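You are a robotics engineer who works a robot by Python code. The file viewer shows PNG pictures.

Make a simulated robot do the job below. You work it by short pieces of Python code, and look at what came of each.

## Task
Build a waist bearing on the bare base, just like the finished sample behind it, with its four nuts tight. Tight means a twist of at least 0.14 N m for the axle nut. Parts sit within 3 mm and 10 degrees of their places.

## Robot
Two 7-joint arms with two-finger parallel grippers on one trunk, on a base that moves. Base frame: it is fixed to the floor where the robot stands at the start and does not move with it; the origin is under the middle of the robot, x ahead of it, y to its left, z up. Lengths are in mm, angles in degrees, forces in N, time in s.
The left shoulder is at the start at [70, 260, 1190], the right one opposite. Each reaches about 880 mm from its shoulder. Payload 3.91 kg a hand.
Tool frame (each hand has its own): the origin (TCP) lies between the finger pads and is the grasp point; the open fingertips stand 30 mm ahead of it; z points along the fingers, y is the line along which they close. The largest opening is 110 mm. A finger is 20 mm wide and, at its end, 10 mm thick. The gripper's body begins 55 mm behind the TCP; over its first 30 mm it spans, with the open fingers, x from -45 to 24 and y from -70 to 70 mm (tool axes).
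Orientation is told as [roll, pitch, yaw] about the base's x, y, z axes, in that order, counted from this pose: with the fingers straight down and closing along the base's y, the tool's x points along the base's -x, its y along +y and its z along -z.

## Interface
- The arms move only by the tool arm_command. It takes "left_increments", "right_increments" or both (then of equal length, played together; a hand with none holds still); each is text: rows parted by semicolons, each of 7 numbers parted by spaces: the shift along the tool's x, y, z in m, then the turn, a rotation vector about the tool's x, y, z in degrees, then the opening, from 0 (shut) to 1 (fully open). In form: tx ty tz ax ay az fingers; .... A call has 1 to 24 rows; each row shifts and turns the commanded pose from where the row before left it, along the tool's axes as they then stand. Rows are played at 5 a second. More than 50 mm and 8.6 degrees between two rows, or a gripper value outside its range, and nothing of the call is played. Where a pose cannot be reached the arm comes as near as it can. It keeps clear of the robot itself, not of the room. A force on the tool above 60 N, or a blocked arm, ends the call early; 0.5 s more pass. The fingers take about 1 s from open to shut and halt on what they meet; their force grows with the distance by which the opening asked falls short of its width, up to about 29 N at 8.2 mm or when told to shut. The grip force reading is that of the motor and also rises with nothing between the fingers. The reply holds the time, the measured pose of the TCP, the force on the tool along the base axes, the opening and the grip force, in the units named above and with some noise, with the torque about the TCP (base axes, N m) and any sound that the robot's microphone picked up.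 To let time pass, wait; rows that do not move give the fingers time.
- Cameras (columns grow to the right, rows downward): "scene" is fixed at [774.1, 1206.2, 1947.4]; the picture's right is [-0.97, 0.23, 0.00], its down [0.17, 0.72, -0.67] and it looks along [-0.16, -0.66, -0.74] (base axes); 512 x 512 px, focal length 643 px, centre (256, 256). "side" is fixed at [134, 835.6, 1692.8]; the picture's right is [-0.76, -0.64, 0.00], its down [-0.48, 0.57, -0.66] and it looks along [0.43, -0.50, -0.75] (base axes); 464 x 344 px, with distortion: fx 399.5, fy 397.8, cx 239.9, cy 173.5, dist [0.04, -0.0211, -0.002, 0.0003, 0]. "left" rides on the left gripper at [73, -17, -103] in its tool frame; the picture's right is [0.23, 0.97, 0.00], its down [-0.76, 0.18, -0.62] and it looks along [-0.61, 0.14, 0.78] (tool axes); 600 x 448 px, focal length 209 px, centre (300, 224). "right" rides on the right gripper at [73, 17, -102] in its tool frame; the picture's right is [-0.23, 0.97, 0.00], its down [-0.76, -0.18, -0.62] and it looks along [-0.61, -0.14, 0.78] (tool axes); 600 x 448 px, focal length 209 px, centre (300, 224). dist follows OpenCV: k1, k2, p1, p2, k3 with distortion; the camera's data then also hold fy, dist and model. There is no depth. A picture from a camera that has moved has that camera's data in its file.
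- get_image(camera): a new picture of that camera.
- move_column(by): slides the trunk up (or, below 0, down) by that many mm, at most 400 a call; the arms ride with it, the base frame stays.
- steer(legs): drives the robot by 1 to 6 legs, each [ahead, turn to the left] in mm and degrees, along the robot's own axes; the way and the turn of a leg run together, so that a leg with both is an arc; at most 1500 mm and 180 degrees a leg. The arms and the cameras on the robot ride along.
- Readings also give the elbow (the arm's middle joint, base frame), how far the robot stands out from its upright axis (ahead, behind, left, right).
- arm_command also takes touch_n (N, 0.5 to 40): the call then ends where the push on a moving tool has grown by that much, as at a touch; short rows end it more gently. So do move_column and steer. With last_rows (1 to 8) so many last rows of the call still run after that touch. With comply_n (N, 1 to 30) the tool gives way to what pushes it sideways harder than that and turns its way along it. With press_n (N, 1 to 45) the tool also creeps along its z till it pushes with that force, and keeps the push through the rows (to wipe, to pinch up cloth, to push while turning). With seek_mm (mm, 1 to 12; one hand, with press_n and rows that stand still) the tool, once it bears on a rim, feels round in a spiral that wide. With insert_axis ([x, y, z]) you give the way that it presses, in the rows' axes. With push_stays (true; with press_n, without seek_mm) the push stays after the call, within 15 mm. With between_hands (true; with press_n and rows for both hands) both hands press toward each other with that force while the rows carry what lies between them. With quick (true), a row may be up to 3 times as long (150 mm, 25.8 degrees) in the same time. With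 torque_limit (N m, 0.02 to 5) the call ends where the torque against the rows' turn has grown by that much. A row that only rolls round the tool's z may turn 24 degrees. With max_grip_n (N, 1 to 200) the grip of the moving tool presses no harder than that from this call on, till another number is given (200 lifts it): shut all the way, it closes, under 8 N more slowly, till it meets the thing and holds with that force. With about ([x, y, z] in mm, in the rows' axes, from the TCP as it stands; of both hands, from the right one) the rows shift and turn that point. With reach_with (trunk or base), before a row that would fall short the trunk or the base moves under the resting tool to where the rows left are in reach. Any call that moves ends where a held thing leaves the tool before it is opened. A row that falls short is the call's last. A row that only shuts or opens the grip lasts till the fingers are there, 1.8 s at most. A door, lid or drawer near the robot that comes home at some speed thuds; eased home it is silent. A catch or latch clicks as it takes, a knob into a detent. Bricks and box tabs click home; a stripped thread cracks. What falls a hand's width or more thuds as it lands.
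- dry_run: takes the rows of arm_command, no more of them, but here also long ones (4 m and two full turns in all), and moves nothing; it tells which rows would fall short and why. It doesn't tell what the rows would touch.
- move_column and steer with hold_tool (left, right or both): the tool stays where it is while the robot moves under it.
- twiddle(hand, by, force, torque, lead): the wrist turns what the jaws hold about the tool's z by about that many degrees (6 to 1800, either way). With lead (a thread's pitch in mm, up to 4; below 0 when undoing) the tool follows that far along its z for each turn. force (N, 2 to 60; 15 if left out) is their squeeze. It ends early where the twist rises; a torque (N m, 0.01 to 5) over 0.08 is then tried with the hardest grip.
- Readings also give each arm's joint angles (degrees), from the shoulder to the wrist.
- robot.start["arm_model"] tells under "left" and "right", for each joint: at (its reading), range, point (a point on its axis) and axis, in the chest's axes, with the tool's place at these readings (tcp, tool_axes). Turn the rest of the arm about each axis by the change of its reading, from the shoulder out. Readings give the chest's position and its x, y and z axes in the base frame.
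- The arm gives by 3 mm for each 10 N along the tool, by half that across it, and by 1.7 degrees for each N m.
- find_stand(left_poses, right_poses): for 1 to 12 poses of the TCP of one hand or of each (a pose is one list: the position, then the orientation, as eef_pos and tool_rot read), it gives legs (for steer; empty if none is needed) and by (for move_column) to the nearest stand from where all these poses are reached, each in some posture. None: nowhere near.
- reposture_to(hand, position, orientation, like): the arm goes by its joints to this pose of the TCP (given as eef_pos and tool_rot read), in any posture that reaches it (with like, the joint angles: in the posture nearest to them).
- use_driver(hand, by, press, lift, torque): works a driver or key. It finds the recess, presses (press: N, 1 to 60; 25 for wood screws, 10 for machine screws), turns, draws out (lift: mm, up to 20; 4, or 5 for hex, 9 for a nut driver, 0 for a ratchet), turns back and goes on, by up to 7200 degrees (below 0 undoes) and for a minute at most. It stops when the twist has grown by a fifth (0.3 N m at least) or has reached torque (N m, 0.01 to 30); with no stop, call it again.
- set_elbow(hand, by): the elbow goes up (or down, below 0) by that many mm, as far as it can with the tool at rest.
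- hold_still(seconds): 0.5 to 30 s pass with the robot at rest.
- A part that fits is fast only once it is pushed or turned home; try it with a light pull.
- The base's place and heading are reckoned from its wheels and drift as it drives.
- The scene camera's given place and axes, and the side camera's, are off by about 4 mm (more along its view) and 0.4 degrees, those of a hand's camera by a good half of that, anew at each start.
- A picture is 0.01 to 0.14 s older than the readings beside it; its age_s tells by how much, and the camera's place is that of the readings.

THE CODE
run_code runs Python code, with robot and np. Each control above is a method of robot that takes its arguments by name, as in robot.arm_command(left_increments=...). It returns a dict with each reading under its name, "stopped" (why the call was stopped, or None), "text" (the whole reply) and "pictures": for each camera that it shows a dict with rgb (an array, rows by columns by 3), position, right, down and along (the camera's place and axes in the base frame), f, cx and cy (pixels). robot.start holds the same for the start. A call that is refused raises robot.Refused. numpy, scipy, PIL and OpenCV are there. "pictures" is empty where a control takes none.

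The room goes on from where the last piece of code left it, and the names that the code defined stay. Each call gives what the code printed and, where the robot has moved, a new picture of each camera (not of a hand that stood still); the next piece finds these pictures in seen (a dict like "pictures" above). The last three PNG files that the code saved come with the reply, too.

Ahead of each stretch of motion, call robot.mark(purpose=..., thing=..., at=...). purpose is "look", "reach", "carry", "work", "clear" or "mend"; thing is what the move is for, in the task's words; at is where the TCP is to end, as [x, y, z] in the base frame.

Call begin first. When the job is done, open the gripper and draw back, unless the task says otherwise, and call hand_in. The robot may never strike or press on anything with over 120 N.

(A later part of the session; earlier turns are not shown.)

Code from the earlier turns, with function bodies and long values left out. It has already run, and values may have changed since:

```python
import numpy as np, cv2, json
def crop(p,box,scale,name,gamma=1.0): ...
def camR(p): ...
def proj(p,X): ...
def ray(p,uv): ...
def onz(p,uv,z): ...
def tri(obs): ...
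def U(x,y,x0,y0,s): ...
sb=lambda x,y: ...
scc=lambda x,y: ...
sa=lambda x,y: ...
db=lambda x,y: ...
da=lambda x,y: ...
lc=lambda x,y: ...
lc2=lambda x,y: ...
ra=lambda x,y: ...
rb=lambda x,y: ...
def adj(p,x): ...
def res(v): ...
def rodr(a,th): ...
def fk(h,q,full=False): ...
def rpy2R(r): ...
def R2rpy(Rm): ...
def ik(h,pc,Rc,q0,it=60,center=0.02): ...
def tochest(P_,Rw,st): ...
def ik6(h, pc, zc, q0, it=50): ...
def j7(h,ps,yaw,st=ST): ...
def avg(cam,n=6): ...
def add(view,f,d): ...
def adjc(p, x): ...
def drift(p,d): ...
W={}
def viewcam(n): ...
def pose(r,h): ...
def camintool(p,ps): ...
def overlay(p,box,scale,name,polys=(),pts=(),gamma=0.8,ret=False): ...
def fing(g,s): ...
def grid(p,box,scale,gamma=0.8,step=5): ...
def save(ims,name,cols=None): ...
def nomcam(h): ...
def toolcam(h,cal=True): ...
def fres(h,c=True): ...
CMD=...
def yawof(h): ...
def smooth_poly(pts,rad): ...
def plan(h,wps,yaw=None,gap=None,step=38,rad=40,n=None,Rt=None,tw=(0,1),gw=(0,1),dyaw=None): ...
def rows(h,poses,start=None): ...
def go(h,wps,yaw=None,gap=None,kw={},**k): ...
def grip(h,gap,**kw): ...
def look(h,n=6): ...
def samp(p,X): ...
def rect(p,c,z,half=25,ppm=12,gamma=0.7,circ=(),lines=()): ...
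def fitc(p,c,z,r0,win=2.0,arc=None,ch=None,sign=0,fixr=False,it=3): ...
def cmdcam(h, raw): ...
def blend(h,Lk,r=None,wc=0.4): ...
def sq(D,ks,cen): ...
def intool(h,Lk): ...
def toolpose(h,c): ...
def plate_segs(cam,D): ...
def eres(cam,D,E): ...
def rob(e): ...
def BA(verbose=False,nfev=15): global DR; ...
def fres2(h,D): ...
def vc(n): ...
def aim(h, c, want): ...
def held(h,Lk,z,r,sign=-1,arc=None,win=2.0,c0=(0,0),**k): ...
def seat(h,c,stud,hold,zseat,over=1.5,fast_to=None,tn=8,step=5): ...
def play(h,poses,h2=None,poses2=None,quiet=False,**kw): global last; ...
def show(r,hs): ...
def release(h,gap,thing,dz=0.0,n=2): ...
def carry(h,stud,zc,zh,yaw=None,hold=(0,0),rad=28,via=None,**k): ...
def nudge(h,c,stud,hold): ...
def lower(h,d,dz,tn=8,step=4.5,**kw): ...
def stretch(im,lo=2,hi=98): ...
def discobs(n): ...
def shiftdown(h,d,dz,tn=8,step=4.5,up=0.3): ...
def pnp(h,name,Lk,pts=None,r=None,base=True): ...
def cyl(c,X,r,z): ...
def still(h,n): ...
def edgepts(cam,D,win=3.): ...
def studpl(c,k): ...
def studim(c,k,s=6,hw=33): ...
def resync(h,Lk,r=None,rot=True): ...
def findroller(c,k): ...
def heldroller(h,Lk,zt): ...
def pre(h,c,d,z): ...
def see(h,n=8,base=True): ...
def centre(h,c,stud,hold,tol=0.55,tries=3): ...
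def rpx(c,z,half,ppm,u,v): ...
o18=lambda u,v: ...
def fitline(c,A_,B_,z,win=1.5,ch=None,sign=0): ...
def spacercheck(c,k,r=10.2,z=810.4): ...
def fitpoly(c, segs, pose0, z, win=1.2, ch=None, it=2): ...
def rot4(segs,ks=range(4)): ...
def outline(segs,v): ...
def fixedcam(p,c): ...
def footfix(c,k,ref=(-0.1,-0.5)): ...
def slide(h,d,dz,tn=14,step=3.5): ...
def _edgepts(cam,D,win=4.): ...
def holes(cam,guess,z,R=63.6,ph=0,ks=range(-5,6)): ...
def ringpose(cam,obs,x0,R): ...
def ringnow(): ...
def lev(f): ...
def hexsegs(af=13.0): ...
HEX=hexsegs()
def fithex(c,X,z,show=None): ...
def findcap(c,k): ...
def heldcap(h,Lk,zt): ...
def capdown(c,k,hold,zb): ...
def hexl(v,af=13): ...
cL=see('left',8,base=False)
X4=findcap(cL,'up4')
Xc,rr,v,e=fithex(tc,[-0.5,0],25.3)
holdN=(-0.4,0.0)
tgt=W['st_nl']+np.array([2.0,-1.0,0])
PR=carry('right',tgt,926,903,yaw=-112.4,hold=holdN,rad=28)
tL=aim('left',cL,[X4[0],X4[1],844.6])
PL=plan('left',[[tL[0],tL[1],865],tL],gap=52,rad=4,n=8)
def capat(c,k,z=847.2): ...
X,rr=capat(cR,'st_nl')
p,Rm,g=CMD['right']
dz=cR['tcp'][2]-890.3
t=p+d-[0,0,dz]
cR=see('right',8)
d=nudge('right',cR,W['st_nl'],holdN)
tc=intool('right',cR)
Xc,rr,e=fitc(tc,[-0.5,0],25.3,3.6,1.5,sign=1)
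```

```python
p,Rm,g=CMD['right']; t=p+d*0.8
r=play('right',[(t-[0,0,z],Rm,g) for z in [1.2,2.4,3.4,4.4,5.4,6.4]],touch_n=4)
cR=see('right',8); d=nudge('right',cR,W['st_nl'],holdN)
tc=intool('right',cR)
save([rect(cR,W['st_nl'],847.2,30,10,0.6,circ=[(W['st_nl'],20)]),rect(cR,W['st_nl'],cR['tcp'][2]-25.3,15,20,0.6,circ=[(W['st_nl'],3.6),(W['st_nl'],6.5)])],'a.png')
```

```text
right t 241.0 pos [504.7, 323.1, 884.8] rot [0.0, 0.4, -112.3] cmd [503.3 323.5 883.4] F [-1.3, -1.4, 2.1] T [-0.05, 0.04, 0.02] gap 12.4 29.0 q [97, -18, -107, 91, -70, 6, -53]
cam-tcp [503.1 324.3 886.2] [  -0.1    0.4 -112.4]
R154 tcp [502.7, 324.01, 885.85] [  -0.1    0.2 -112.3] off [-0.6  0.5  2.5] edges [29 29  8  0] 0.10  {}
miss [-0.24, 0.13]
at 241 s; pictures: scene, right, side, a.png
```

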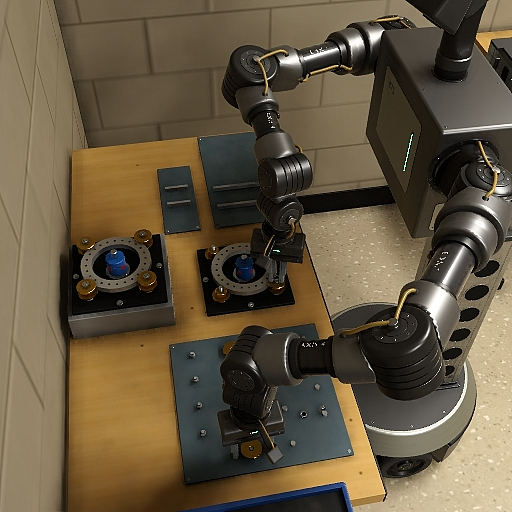

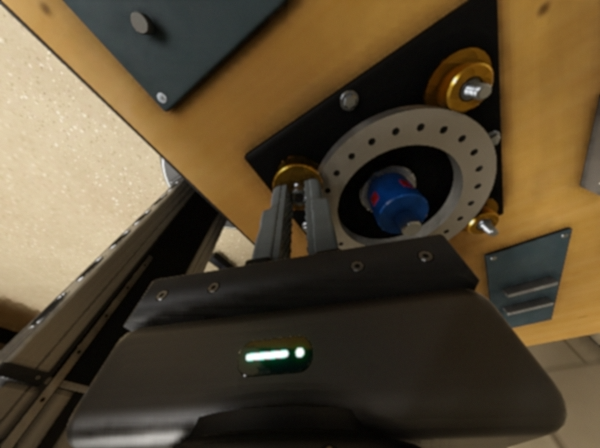

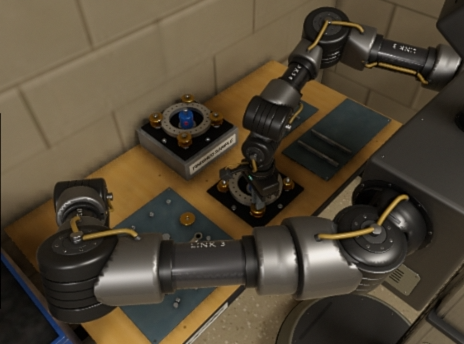

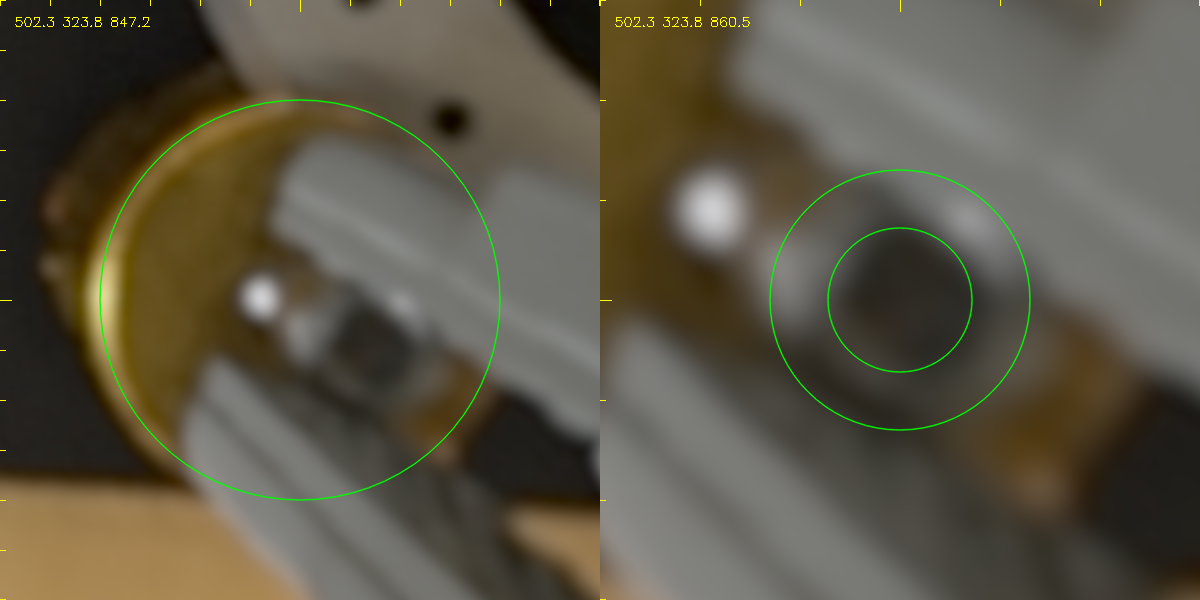

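```python
robot.mark(purpose='work',thing='axle nut',at=[502.3,323.8,879])
r=robot.twiddle(hand='right',by=720,force=15,torque=0.22,lead=1.25); last=r
print(r['text'])
Lk=look('right',6); resync('right',Lk); CMD['right'][2]=r['right_finger_gap']
cR=see('right',8); d=nudge('right',cR,W['st_nl'],(0,0))
save([rect(cR,W['st_nl'],847.2,30,10,0.6,circ=[(W['st_nl'],20)]),rect(cR,W['st_nl'],cR['tcp'][2]-25.3,15,20,0.6,circ=[(W['st_nl'],3.6),(W['st_nl'],6.5)])],'a.png')
```

```text
time_s: 277.1
left_eef_pos: [648.0, 683.4, 844.2]
left_tool_rot: [-0.2, 0.1, -90.3]
left_force: [0.5, -0.4, -0.1]
left_mean force: [0.24, -0.11, -0.09]
left_ft_torque: [-0.02, 0.01, -0.02]
left_finger_gap: 51.7
left_gripper_force: 0.1
left_joint angles: [97.8, 55.1, -122.4, 88.8, -64.3, 5.0, 38.2]
left_elbow: [453.9, 774.6, 1207.0]
right_eef_pos: [503.4, 323.1, 884.0]
right_tool_rot: [-0.7, -0.1, 66.9]
right_force: [-0.4, 0.6, 0.6]
right_mean force: [0.15, 0.62, 0.33]
right_ft_torque: [0.01, -0.02, -0.01]
right_finger_gap: 21.4
right_gripper_force: 0.1
right_joint angles: [88.2, -16.7, -97.1, 88.3, -83.7, -2.1, 123.3]
right_elbow: [514.9, 90.0, 1176.9]
trunk travel left (down, up): [-702.0, 238.0]
robot x, y, heading: [101.0, 248.3, -4.9]
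stands out: [565.0, 284.0, 634.0, 331.0]
chest position: [102.3, 249.0, 1194.0]
chest axes: [[0.9965, -0.0839, -0.0002], [0.0839, 0.9965, -0.0003], [0.0002, 0.0003, 1.0]]
fingers rolled: 720.0
strokes: 5
cam-tcp [503.5 323.3 884.6] [-0.6  0.  67. ]
cam-tcp [503.5 323.3 884.6] [-0.6  0.  67. ]
R155 tcp [503.04, 323.79, 884.13] [-0.6 -0.1 67. ] off [-0.4  0.6 -0.2] edges [ 0 10 23  7] 0.08  {}
miss [-0.73, -0.03]
at 277 s; pictures: scene, right, side, a.png
```

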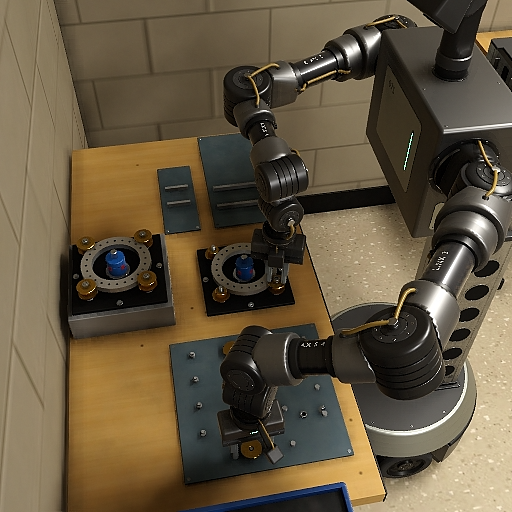

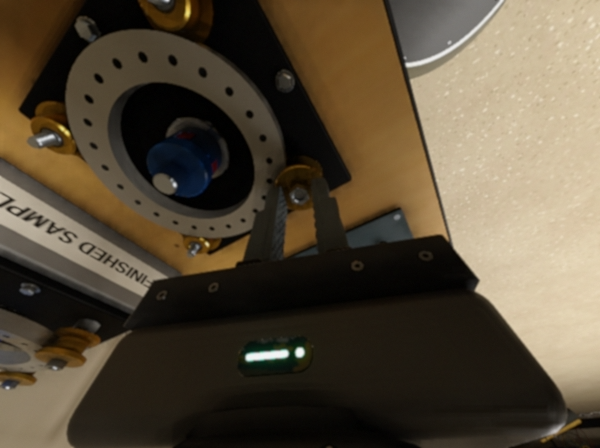

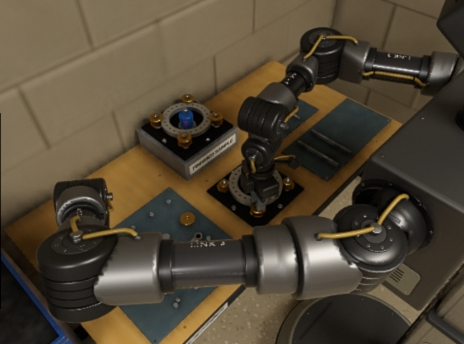

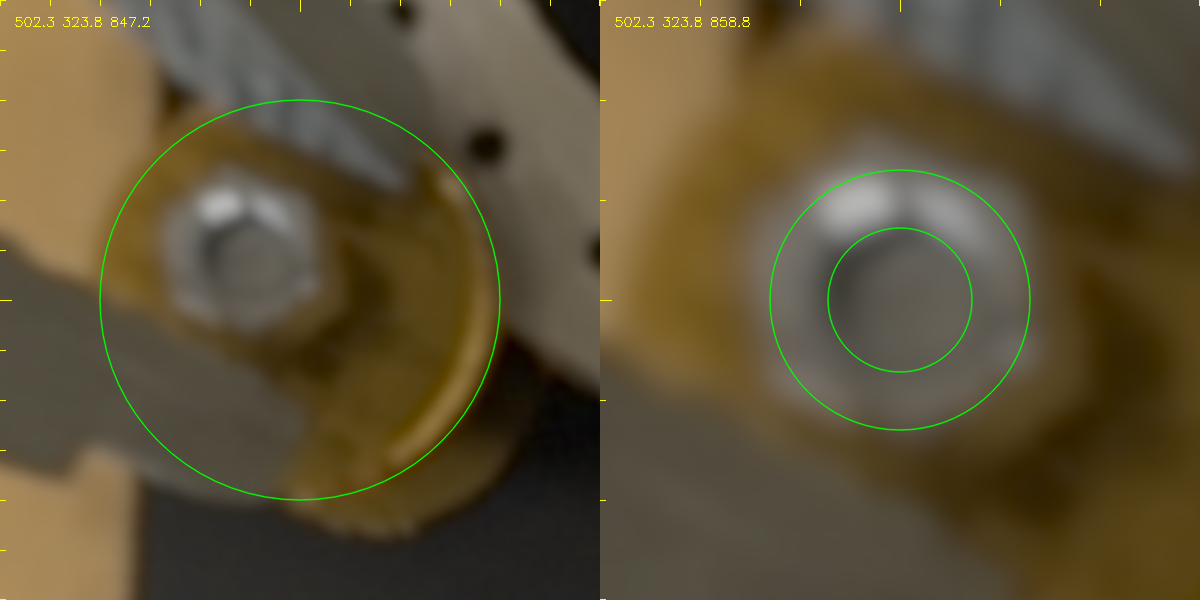

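```python
r=robot.twiddle(hand='right',by=1800,force=15,torque=0.22,lead=1.25); last=r
print('\n'.join(l for l in r['text'].split('\n') if not l.startswith('left')))
Lk=look('right',6); resync('right',Lk); CMD['right'][2]=r['right_finger_gap']
cR=see('right',8); d=nudge('right',cR,W['st_nl'],(0,0))
save([rect(cR,W['st_nl'],847.2,30,10,0.6,circ=[(W['st_nl'],20)]),rect(cR,W['st_nl'],cR['tcp'][2]-25.3,15,20,0.6,circ=[(W['st_nl'],3.6),(W['st_nl'],6.5)])],'a.png')
```

```text
time_s: 342.7
right_eef_pos: [502.8, 322.1, 878.6]
right_tool_rot: [-0.1, -0.1, 43.7]
right_force: [-0.6, 0.5, -1.0]
right_mean force: [-0.1, -0.01, -0.22]
right_ft_torque: [-0.01, -0.05, 0.01]
right_finger_gap: 20.7
right_gripper_force: 0.0
right_joint angles: [87.4, -16.6, -97.2, 87.8, -83.4, -2.4, 146.0]
right_elbow: [512.2, 90.8, 1176.9]
trunk travel left (down, up): [-700.0, 240.0]
robot x, y, heading: [101.0, 248.3, -4.9]
stands out: [565.0, 284.0, 633.0, 331.0]
chest position: [102.3, 248.3, 1194.7]
chest axes: [[0.9965, -0.0838, -0.0001], [0.0838, 0.9965, -0.0003], [0.0002, 0.0003, 1.0]]
fingers rolled: 1110.0
strokes: 7
cam-tcp [502.  322.8 880.3] [-0.1 -0.2 43.7]
cam-tcp [502.  322.8 880.3] [-0.1 -0.2 43.7]
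R156 tcp [502.83, 323.37, 879.65] [-0.1 -0.2 43.7] off [0.4 0.9 0.2] edges [ 0 12 28  9] 0.06  {}
miss [-0.52, 0.39]
at 343 s; pictures: scene, right, side, a.png
```

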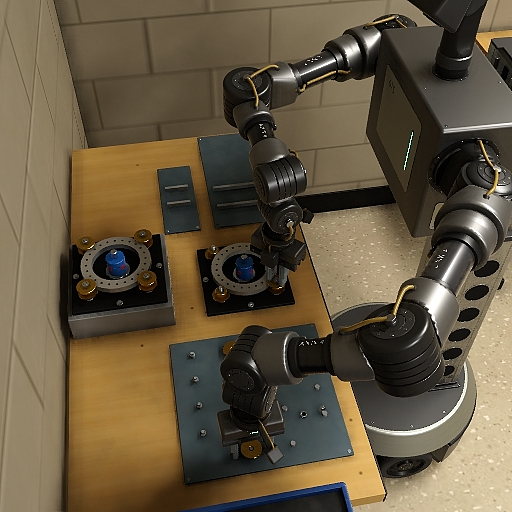

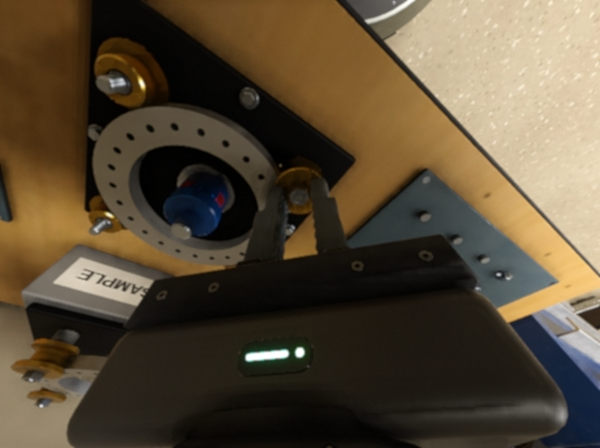

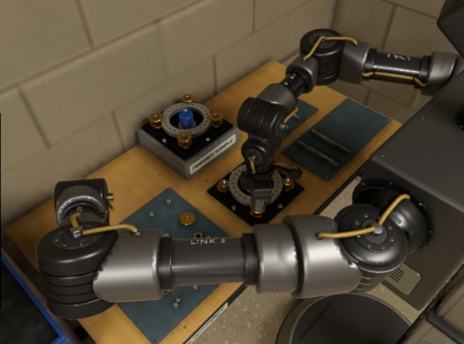

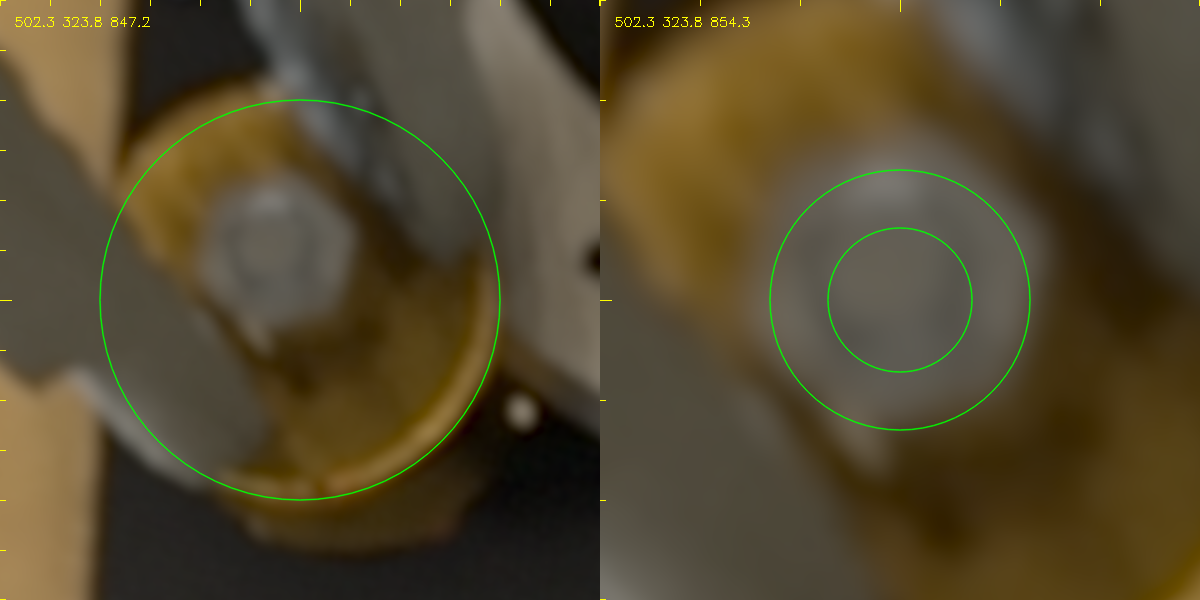

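```python
print({k:v for k,v in r.items() if k not in('pictures','text') and not k.startswith('left')})
# height of the nut's top: hex fit at several heights should centre on the axle
for z in [852,854,856,858]:
    try:
        best=None
        for a in range(0,60,10):
            sh=(cR['position'][:2]-W['st_nl'][:2])/(cR['position'][2]-z)*(z-855.5)
            v,e2=fitpoly(cR,HEX,[W['st_nl'][0]+sh[0],W['st_nl'][1]+sh[1],a],z,win=1.3,it=3,ch=[1,0,-1.])
            if best is None or e2<best[1]: best=(v,e2)
        print(z,best[0]-[W['st_nl'][0],W['st_nl'][1],0,0],best[1])
    except Exception as ex: print(ex)
```

```text
{'stopped': None, 'time_s': 342.7, 'right_eef_pos': [502.8, 322.1, 878.6], 'right_tool_rot': [-0.1, -0.1, 43.7], 'right_force': [-0.6, 0.5, -1.0], 'right_mean force': [-0.1, -0.01, -0.22], 'right_ft_torque': [-0.01, -0.05, 0.01], 'right_finger_gap': 20.7, 'right_gripper_force': 0.0, 'right_joint angles': [87.4, -16.6, -97.2, 87.8, -83.4, -2.4, 146.0], 'right_elbow': [512.2, 90.8, 1176.9], 'trunk travel left (down, up)': [-700.0, 240.0], 'robot x, y, heading': [101.0, 248.3, -4.9], 'stands out': [565.0, 284.0, 633.0, 331.0], 'chest position': [102.3, 248.3, 1194.7], 'chest axes': [[0.9965, -0.0838, -0.0001], [0.0838, 0.9965, -0.0003], [0.0002, 0.0003, 1.0]], 'fingers rolled': 1110.0, 'strokes': 7}
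852 [ 2.5  1.  15.6  0.4] 0.061234711307698364
854 [ 1.4  0.4 14.9  0.3] 0.06110326330257621
856 [ 0.4 -0.2 15.   0.2] 0.05887038547187007
858 [-0.7 -0.8 14.8  0.1] 0.054791975292577455
at 343 s; pictures: none, as the robot has not moved
```

```python
r=robot.twiddle(hand='right',by=900,force=15,torque=0.22,lead=0.7); last=r
print(r['stopped']); print('\n'.join(l for l in r['text'].split('\n') if not l.startswith('left')))
Lk=look('right',6); resync('right',Lk); CMD['right'][2]=r['right_finger_gap']
cR=see('right',8); d=nudge('right',cR,W['st_nl'],(0,0))
def nuttop(c,k):
    out=[]
    for z in [853,856]:
        best=None
        for a in range(0,60,10):
            try:
                sh=(c['position'][:2]-W[k][:2])/(c['position'][2]-z)*(z-855)
                v,e2=fitpoly(c,HEX,[W[k][0]+sh[0],W[k][1]+sh[1],a],z,win=1.3,it=3,ch=[1,0,-1.])
                if best is None or e2<best[1]: best=(v,e2)
            except Exception as ex: pass
        out.append(best[0]-[W[k][0],W[k][1],0,0])
    a,b=out[0][:2],out[1][:2]; u=-(a@(b-a))/((b-a)@(b-a)); print('nut top z',round(853+3*u,2),'side',np.round(a+u*(b-a),2),'angle',round(out[1][2]%60,1))
nuttop(cR,'st_nl')
save([rect(cR,W['st_nl'],847.2,30,10,0.6,circ=[(W['st_nl'],20)]),rect(cR,W['st_nl'],cR['tcp'][2]-25.3,15,20,0.6,circ=[(W['st_nl'],3.6),(W['st_nl'],6.5)])],'a.png')
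```

```text
it turns too hard, or the strokes slip, at about 0.18 N m
time_s: 395.7
right_eef_pos: [504.0, 324.1, 878.8]
right_tool_rot: [0.6, 0.5, -159.8]
right_force: [1.4, -0.1, 0.5]
right_mean force: [-0.15, 0.04, 0.02]
right_ft_torque: [-0.02, 0.02, -0.04]
right_finger_gap: 21.0
right_gripper_force: 0.0
right_joint angles: [93.4, -18.0, -104.8, 89.5, -74.7, 3.0, -7.5]
right_elbow: [513.5, 94.7, 1208.1]
trunk travel left (down, up): [-705.0, 235.0]
robot x, y, heading: [101.0, 248.3, -4.9]
stands out: [565.0, 284.0, 633.0, 331.0]
chest position: [102.3, 248.2, 1194.7]
chest axes: [[0.9965, -0.0838, -0.0002], [0.0838, 0.9965, -0.0003], [0.0002, 0.0003, 1.0]]
fingers rolled: 357.0
strokes: 6
stopped: it turns too hard, or the strokes slip, at about 0.18 N m
cam-tcp [503.5 323.9 879.1] [   0.6    0.6 -159.8]
cam-tcp [503.5 323.9 879.1] [   0.6    0.6 -159.8]
R157 tcp [502.67, 324.01, 879.68] [   0.6    0.4 -159.8] off [-1.1  0.   0.7] edges [ 0 23  9  0] 0.09  {}
miss [-0.36, -0.25]
nut top z 854.92 side [ 0.  -0.2] angle 54.5
at 396 s; pictures: scene, right, side, a.png
```

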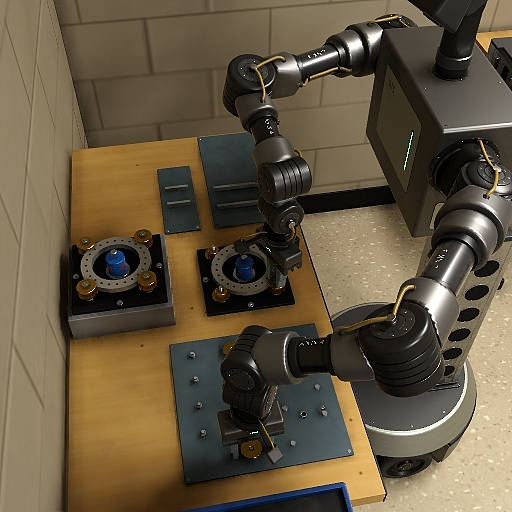

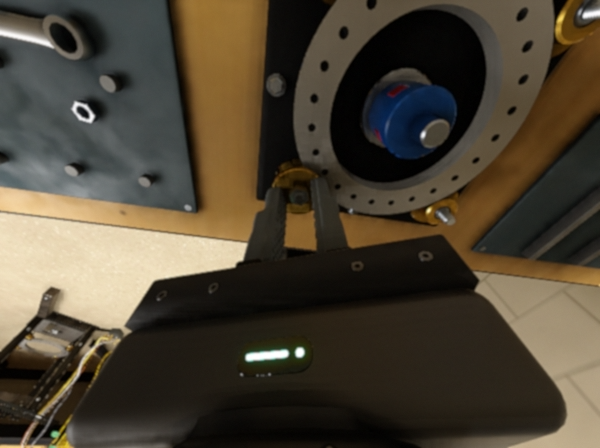

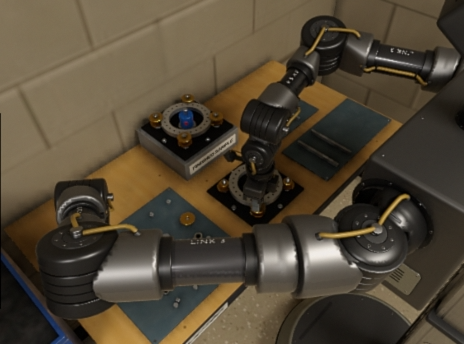

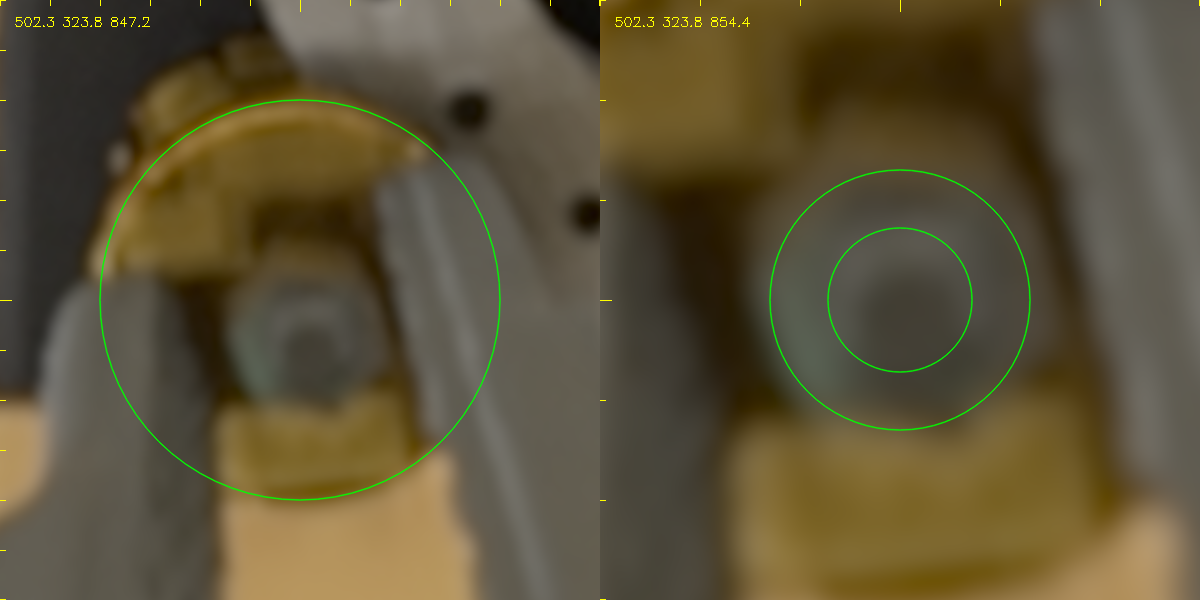

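```python
q=robot.get_image(camera='right'); print([k for k in q.keys()]); print(q['text'][:600])
```

```text
['stopped', 'text', 'taken', 'pictures']
taken
at 396 s; pictures: none, as the robot has not moved
```

```python
def tq(h,n=6):
    global last
    T=[];Y=[];G=[]
    for i in range(n):
        last=robot.hold_still(seconds=0.5); T.append(last[h+'_ft_torque']); Y.append(last[h+'_tool_rot'][2]); G.append(last[h+'_finger_gap'])
    T=np.array(T); print('Tz %.3f +- %.3f'%(T[:,2].mean(),T[:,2].std()/np.sqrt(n-1)),'Txy',np.round(T[:,:2].mean(0),3).tolist(),'yaw',np.round(np.mean(Y),1),'gap',np.round(np.mean(G),2),'F',last[h+'_mean force'],last[h+'_gripper_force']); return T[:,2].mean()
t0=tq('right',5)
robot.mark(purpose='work',thing='axle nut',at=[502.3,323.8,879])
r=robot.arm_command(right_increments='0 0 0 0 0 0 0',max_grip_n=200); last=r; show(r,['right'])
r=robot.arm_command(right_increments=';'.join(['0 0 0 0 0 1.5 0']*4),torque_limit=0.2); last=r; show(r,['right'])
t1=tq('right',6)
```

```text
Tz -0.010 +- 0.008 Txy [-0.01, -0.004] yaw -159.8 gap 21.0 F [0.3, 0.03, -0.02] 0.0
right t 398.8 pos [504.4, 324.1, 878.7] rot [0.6, 0.5, -159.8] cmd [503.8 324.  879. ] F [1.3, -0.3, -0.4] T [-0.07, 0.03, 0.02] gap 12.1 29.0 q [94, -18, -105, 89, -75, 3, -8]
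right t 400.6 pos [504.2, 323.9, 878.7] rot [0.5, 0.7, -165.3] cmd [503.8 324.  879. ] F [1.1, 1.1, 1.1] T [0.03, -0.05, 0.17] gap 12.3 28.7 q [95, -18, -107, 90, -72, 4, -1]
Tz 0.077 +- 0.012 Txy [0.04, 0.002] yaw -165.5 gap 12.3 F [-0.03, 2.24, 0.67] 28.7
at 404 s; pictures: scene, right, side
```

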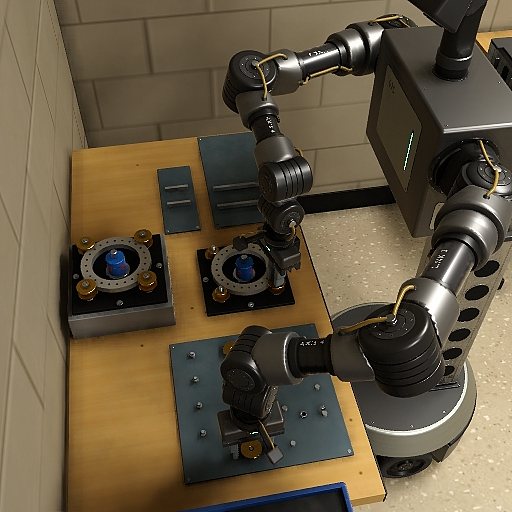

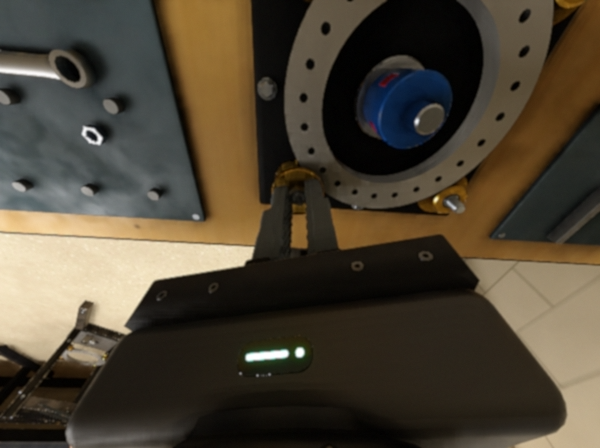

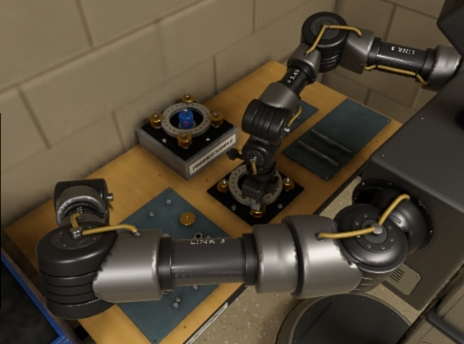

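```python
for i in range(2):
    r=robot.arm_command(right_increments=';'.join(['0 0 0 0 0 2 0']*4),torque_limit=0.25); last=r; show(r,['right'])
    if r['stopped']: break
t1=tq('right',4)
```

```text
right t 405.2 pos [504.2, 323.8, 878.6] rot [0.4, 0.8, -173.7] cmd [503.8 324.  879. ] F [0.9, -1.0, 0.1] T [0.03, 0.02, 0.21] gap 12.3 28.9 q [97, -19, -109, 91, -70, 6, 8]
right t 406.7 pos [504.3, 323.7, 878.6] rot [0.4, 0.5, 178.1] cmd [503.8 324.  879. ] F [-1.2, -0.7, -0.2] T [0.04, 0.02, 0.12] gap 12.4 28.8 q [96, -18, -108, 90, -71, 5, 16]
Tz 0.100 +- 0.017 Txy [-0.032, 0.03] yaw 178.1 gap 12.35 F [-1.42, -1.17, 0.0] 29.1
at 409 s; pictures: scene, right, side
```

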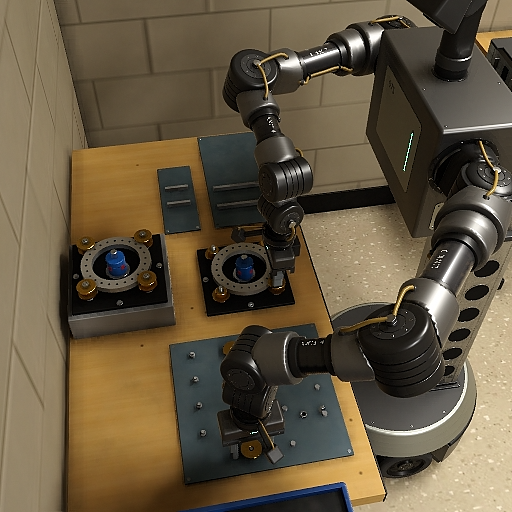

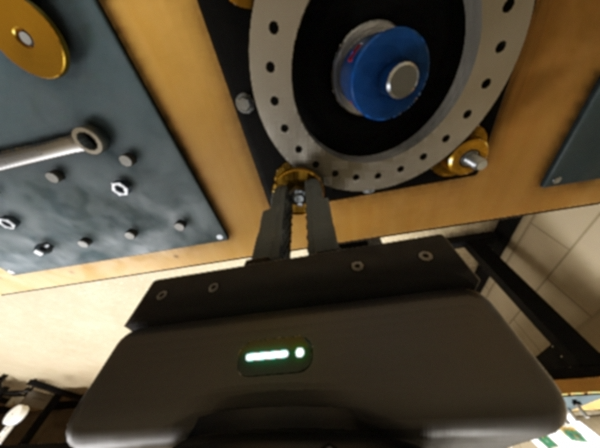

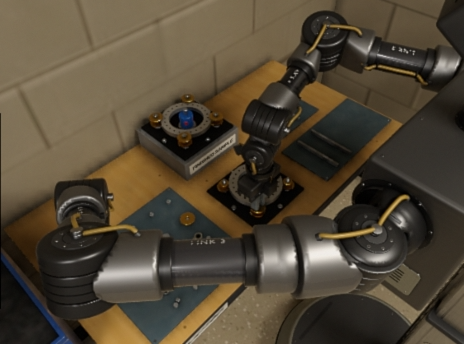

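```python
Lk=look('right',6); resync('right',Lk); CMD['right'][2]=0
cR2=see('right',16)
ims=[]
for c_ in [cR,cR2]:
    im=rect(c_,W['st_nl'],854.8,14,22,1.0).astype(float); lo,hi=np.percentile(im,1),np.percentile(im,98); ims.append(np.clip((im-lo)/(hi-lo)*255,0,255).astype(np.uint8))
save(ims,'a.png')
```

```text
cam-tcp [502.6 323.8 879.9] [  0.5   0.5 178.1]
cam-tcp [502.6 323.8 879.9] [  0.5   0.5 178.1]
R158 tcp [502.99, 323.84, 879.54] [  0.5   0.5 178.2] off [-0.4  0.1  0.3] edges [ 0 21 15  0] 0.07  {}
at 409 s; pictures: a.png
```

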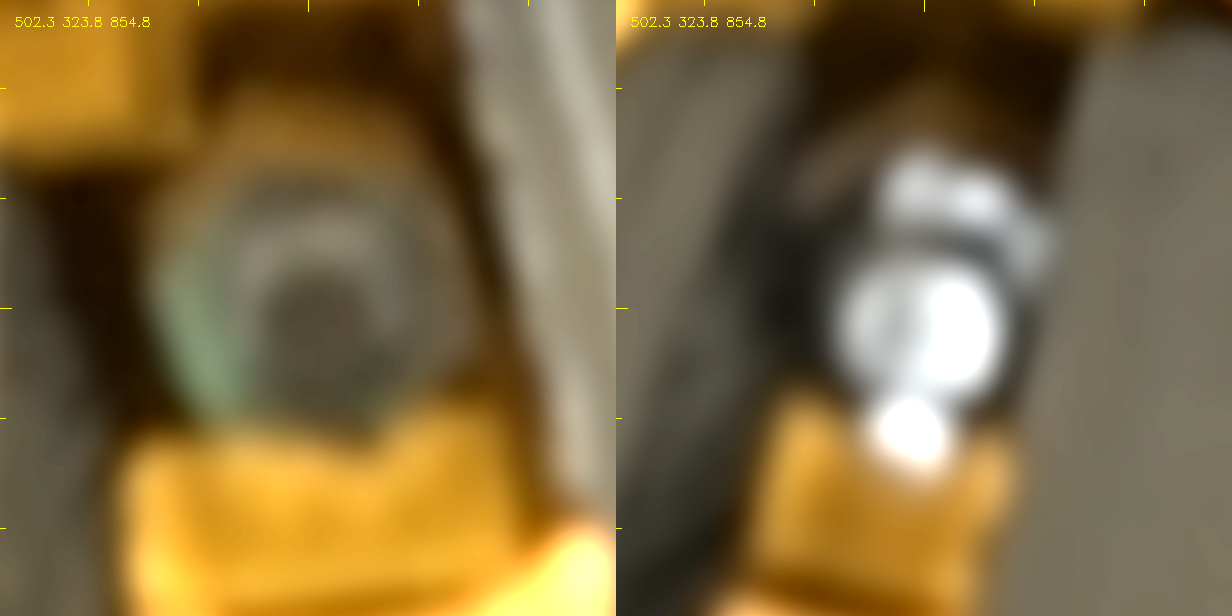

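```python
r=robot.arm_command(right_increments=';'.join(['0 0 0.00001 0 0 3 0']*14),torque_limit=0.15); last=r; show(r,['right'])
t1=tq('right',4)
```

```text
right t 409.6 pos [502.1, 323.6, 879.5] rot [0.5, 0.6, 176.8] cmd [503.4 323.8 879.2] F [-0.8, -1.6, 1.4] T [-0.04, 0.01, -0.03] gap 12.2 29.5 q [96, -19, -107, 90, -71, 5, 17]
['stopped in row 3 (right hand): the torque grew by the amount asked; the commanded pose is now the measured one']
Tz 0.050 +- 0.006 Txy [-0.023, -0.002] yaw 177.0 gap 12.2 F [0.15, -0.76, 0.52] 29.0
at 412 s; pictures: scene, side
```

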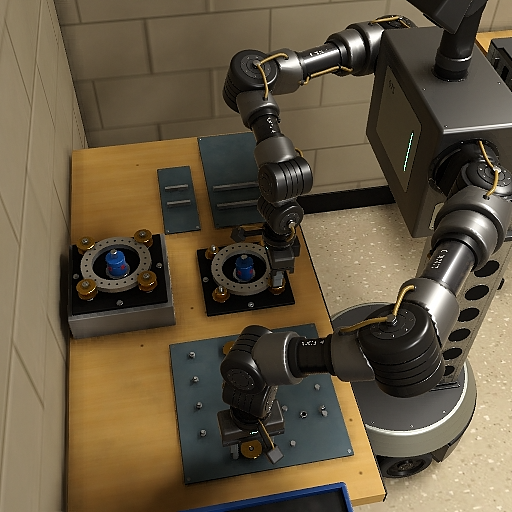

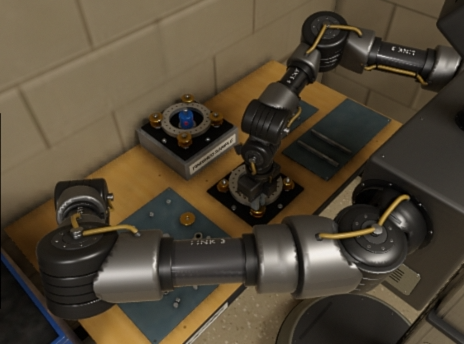

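```python
r=robot.arm_command(right_increments=';'.join(['0 0 0 0 0 2 0']*12),torque_limit=0.24); last=r; show(r,['right'])
t1=tq('right',3)
```

```text
right t 416.3 pos [503.8, 323.2, 878.8] rot [0.1, 1.0, 153.3] cmd [503.4 323.8 879.2] F [1.4, -1.9, 0.7] T [-0.09, -0.02, 0.15] gap 13.3 28.2 q [96, -18, -107, 91, -71, 5, 41]
Tz 0.103 +- 0.007 Txy [-0.017, -0.067] yaw 152.9 gap 13.3 F [2.08, -1.5, 0.87] 28.8
at 418 s; pictures: scene, right, side
```

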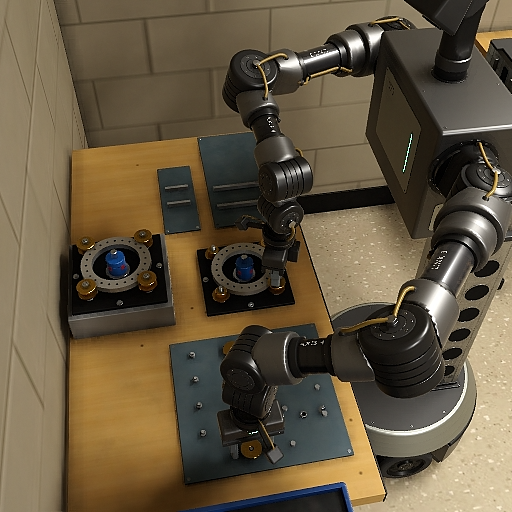

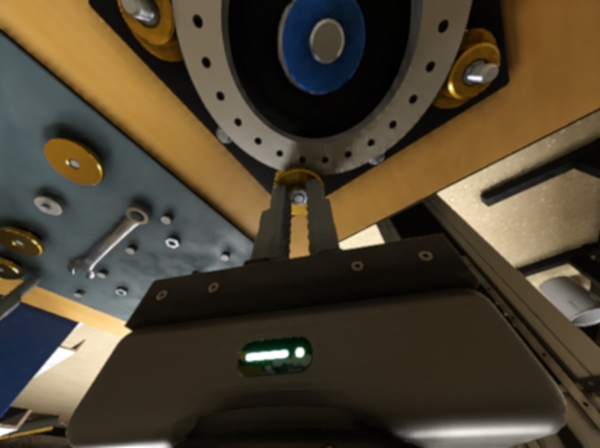

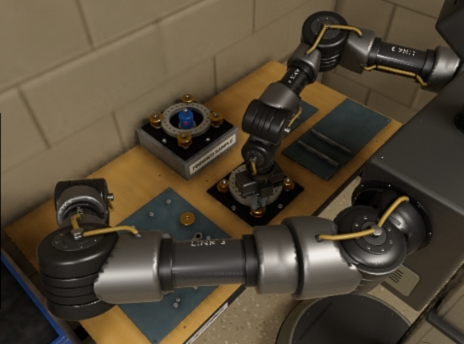

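```python
Lk=look('right',6); resync('right',Lk); CMD['right'][2]=0
cL=see('left',8,base=False); ims=heldcap('left',cL,23.3); save(ims,'a.png')
X4=findcap(cL,'up4'); print(cL['Rt'].T@(X4-cL['tcp']))
```

```text
cam-tcp [501.3 323.5 878.2] [  0.1   0.7 153. ]
cam-tcp [646.6 684.  842.6] [ -0.3   0.2 -90.2]
L159 tcp [646.2, 684.26, 843.73] [ -0.1   0.1 -90.2] off [ 1.  -0.6 -0.3] edges [0 0 0 0] 0.00  {}
in hand [-0.88, -0.58, 23.3] 20 0.05
in hand [-0.65, -0.95, 23.3] 4.45 0.1
in hand [-2.24, -1.19, 27.9] 20 0.15
up4 [645.4 683.8 821. ] 19.91 0.05
[-0.5 -0.7 22.7]
at 418 s; pictures: a.png
```

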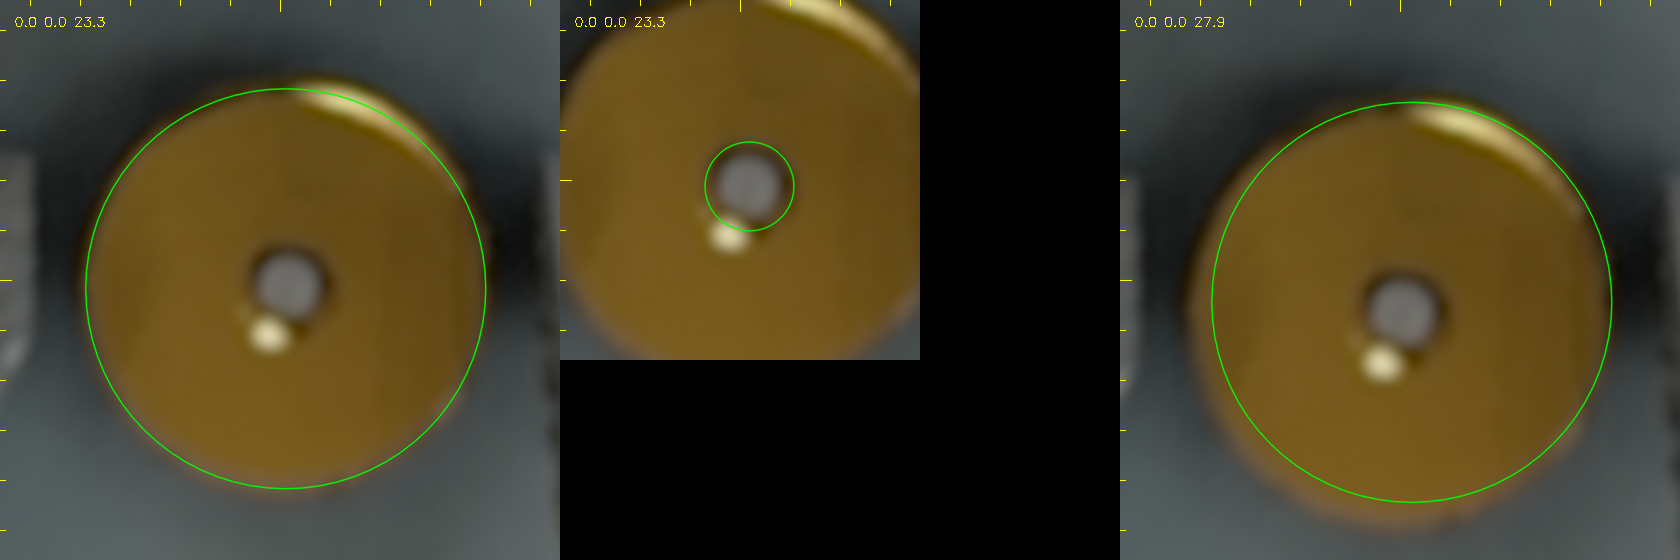

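```python
pR,RR,_=CMD['right']; park=np.array([470.,-110.,960.])
robot.mark(purpose='clear',thing='axle nut (right hand); left hand grips the next cap',at=park.tolist())
pL,RL,gL=CMD['left']; pL2=pL+RL@np.array([0,-0.5,0])
play('right',[(pR,RR,30)],quiet=True)
PR=plan('right',[[pR[0],pR[1],935],[pR[0]-15,pR[1]-120,950],park],gap=30,rad=30)
print(robot.dry_run(right_increments=rows('right',PR))['text'][:200],len(PR))
PL=[(pL,RL,gL)]*(len(PR)-6)+[(pL2,RL,48),(pL2,RL,0)]+[(pL2,RL,0)]*4
r=play('right',PR,'left',PL)
cL=see('left',8,base=False); ims=heldcap('left',cL,23.0); save(ims,'a.png')
```

```text
every row is in reach 14
right t 422.2 pos [469.0, -109.8, 960.9] rot [0.2, 0.6, 152.9] cmd [ 470. -110.  960.] F [0.2, 0.8, 0.2] T [-0.03, -0.02, 0.0] gap 29.5 0.0 q [116, 51, -119, 134, -73, 5, 12]
left t 422.2 pos [646.4, 684.4, 844.4] rot [-0.3, -0.1, -90.3] cmd [644.7 684.8 844. ] F [-0.3, 0.0, 0.9] T [0.02, 0.01, -0.01] gap 39.0 27.9 q [99, 55, -125, 89, -63, 6, 39]
cam-tcp [646.  684.7 842.4] [ -0.4   0.1 -90.2]
L160 tcp [645.59, 684.65, 843.64] [ -0.2   0.  -90.2] off [ 0.9 -0.2 -0.3] edges [0 0 0 0] 0.00  {}
in hand [-1.0, 0.18, 23.0] 20 0.05
in hand [-0.79, -0.07, 23.0] 4.31 0.07
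in hand [-2.58, -0.42, 27.6] 20 0.14
at 422 s; pictures: scene, right, left, side, a.png
```

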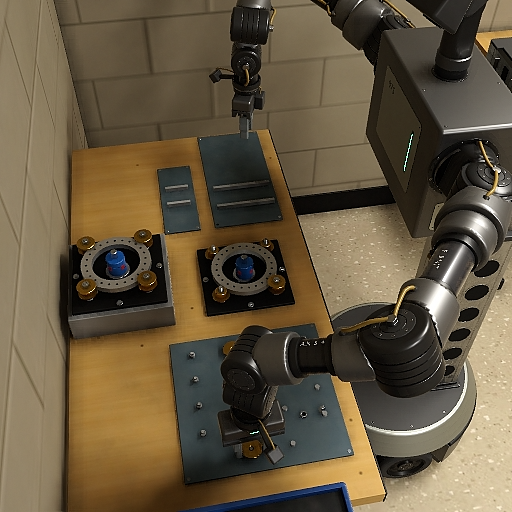

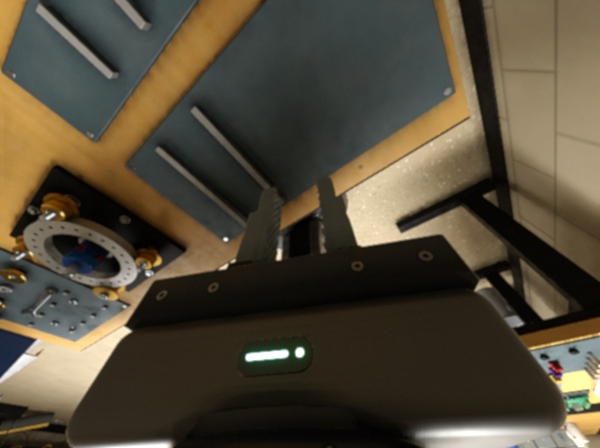

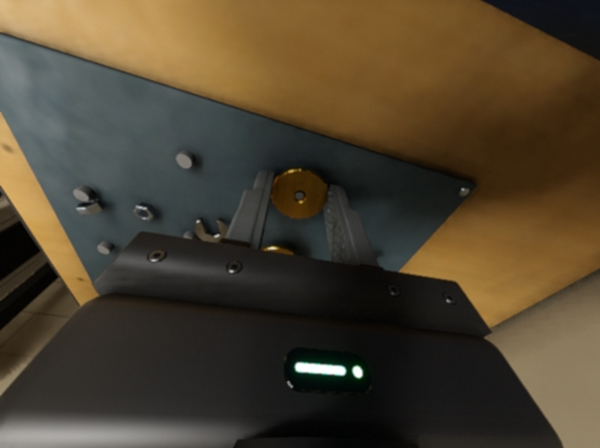

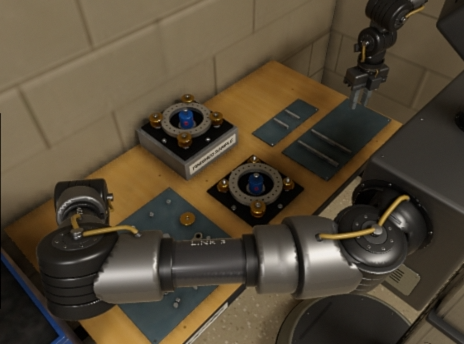

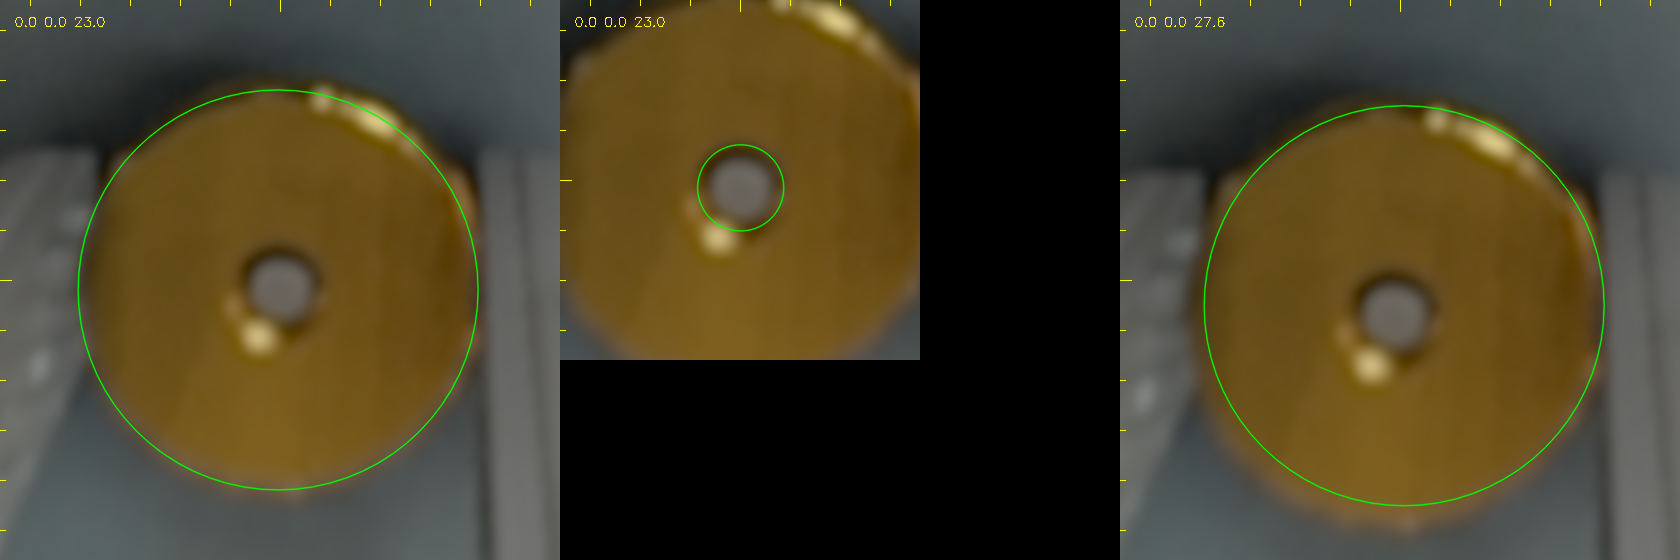

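```python
hold=(-0.6,0.1); k='st_fr'
PL=carry('left',W[k]+[-1.8,0.5,0],922,891,yaw=-48,hold=hold,rad=22)
print(robot.dry_run(left_increments=rows('left',PL[:24]))['text'][:300],len(PL))
robot.mark(purpose='carry',thing='cap',at=[W[k][0],W[k][1],870.5])
r=play('left',PL)
c=see('left'); d=nudge('left',c,W[k],hold)
ims=heldcap('left',c,23.0); save(ims[:1]+[rect(c,W[k],856.3,40,7,0.6,circ=[(W[k],4)])],'a.png')
```

```text
every row is in reach 17
left t 426.1 pos [618.0, 190.8, 889.5] rot [-0.3, 0.0, -48.3] cmd [617.8 192.8 891. ] F [-0.1, 0.7, 0.3] T [-0.01, -0.03, 0.0] gap 39.0 28.7 q [98, -5, -113, 80, -68, 12, 133]
cam-tcp [617.6 191.9 888.7] [ -0.3   0.1 -48.4]
L161 tcp [617.96, 191.6, 889.84] [ -0.2   0.  -48.3] off [ 0.2 -1.2 -1.2] edges [21  7  0  0] 0.11  {}
miss [1.61, 0.66]
in hand [1.88, 0.67, 23.0] 20 0.58
in hand [-0.78, -0.04, 23.0] 4.03 0.12
in hand [-0.38, -2.28, 27.6] 20 0.18
at 426 s; pictures: scene, left, side, a.png
```

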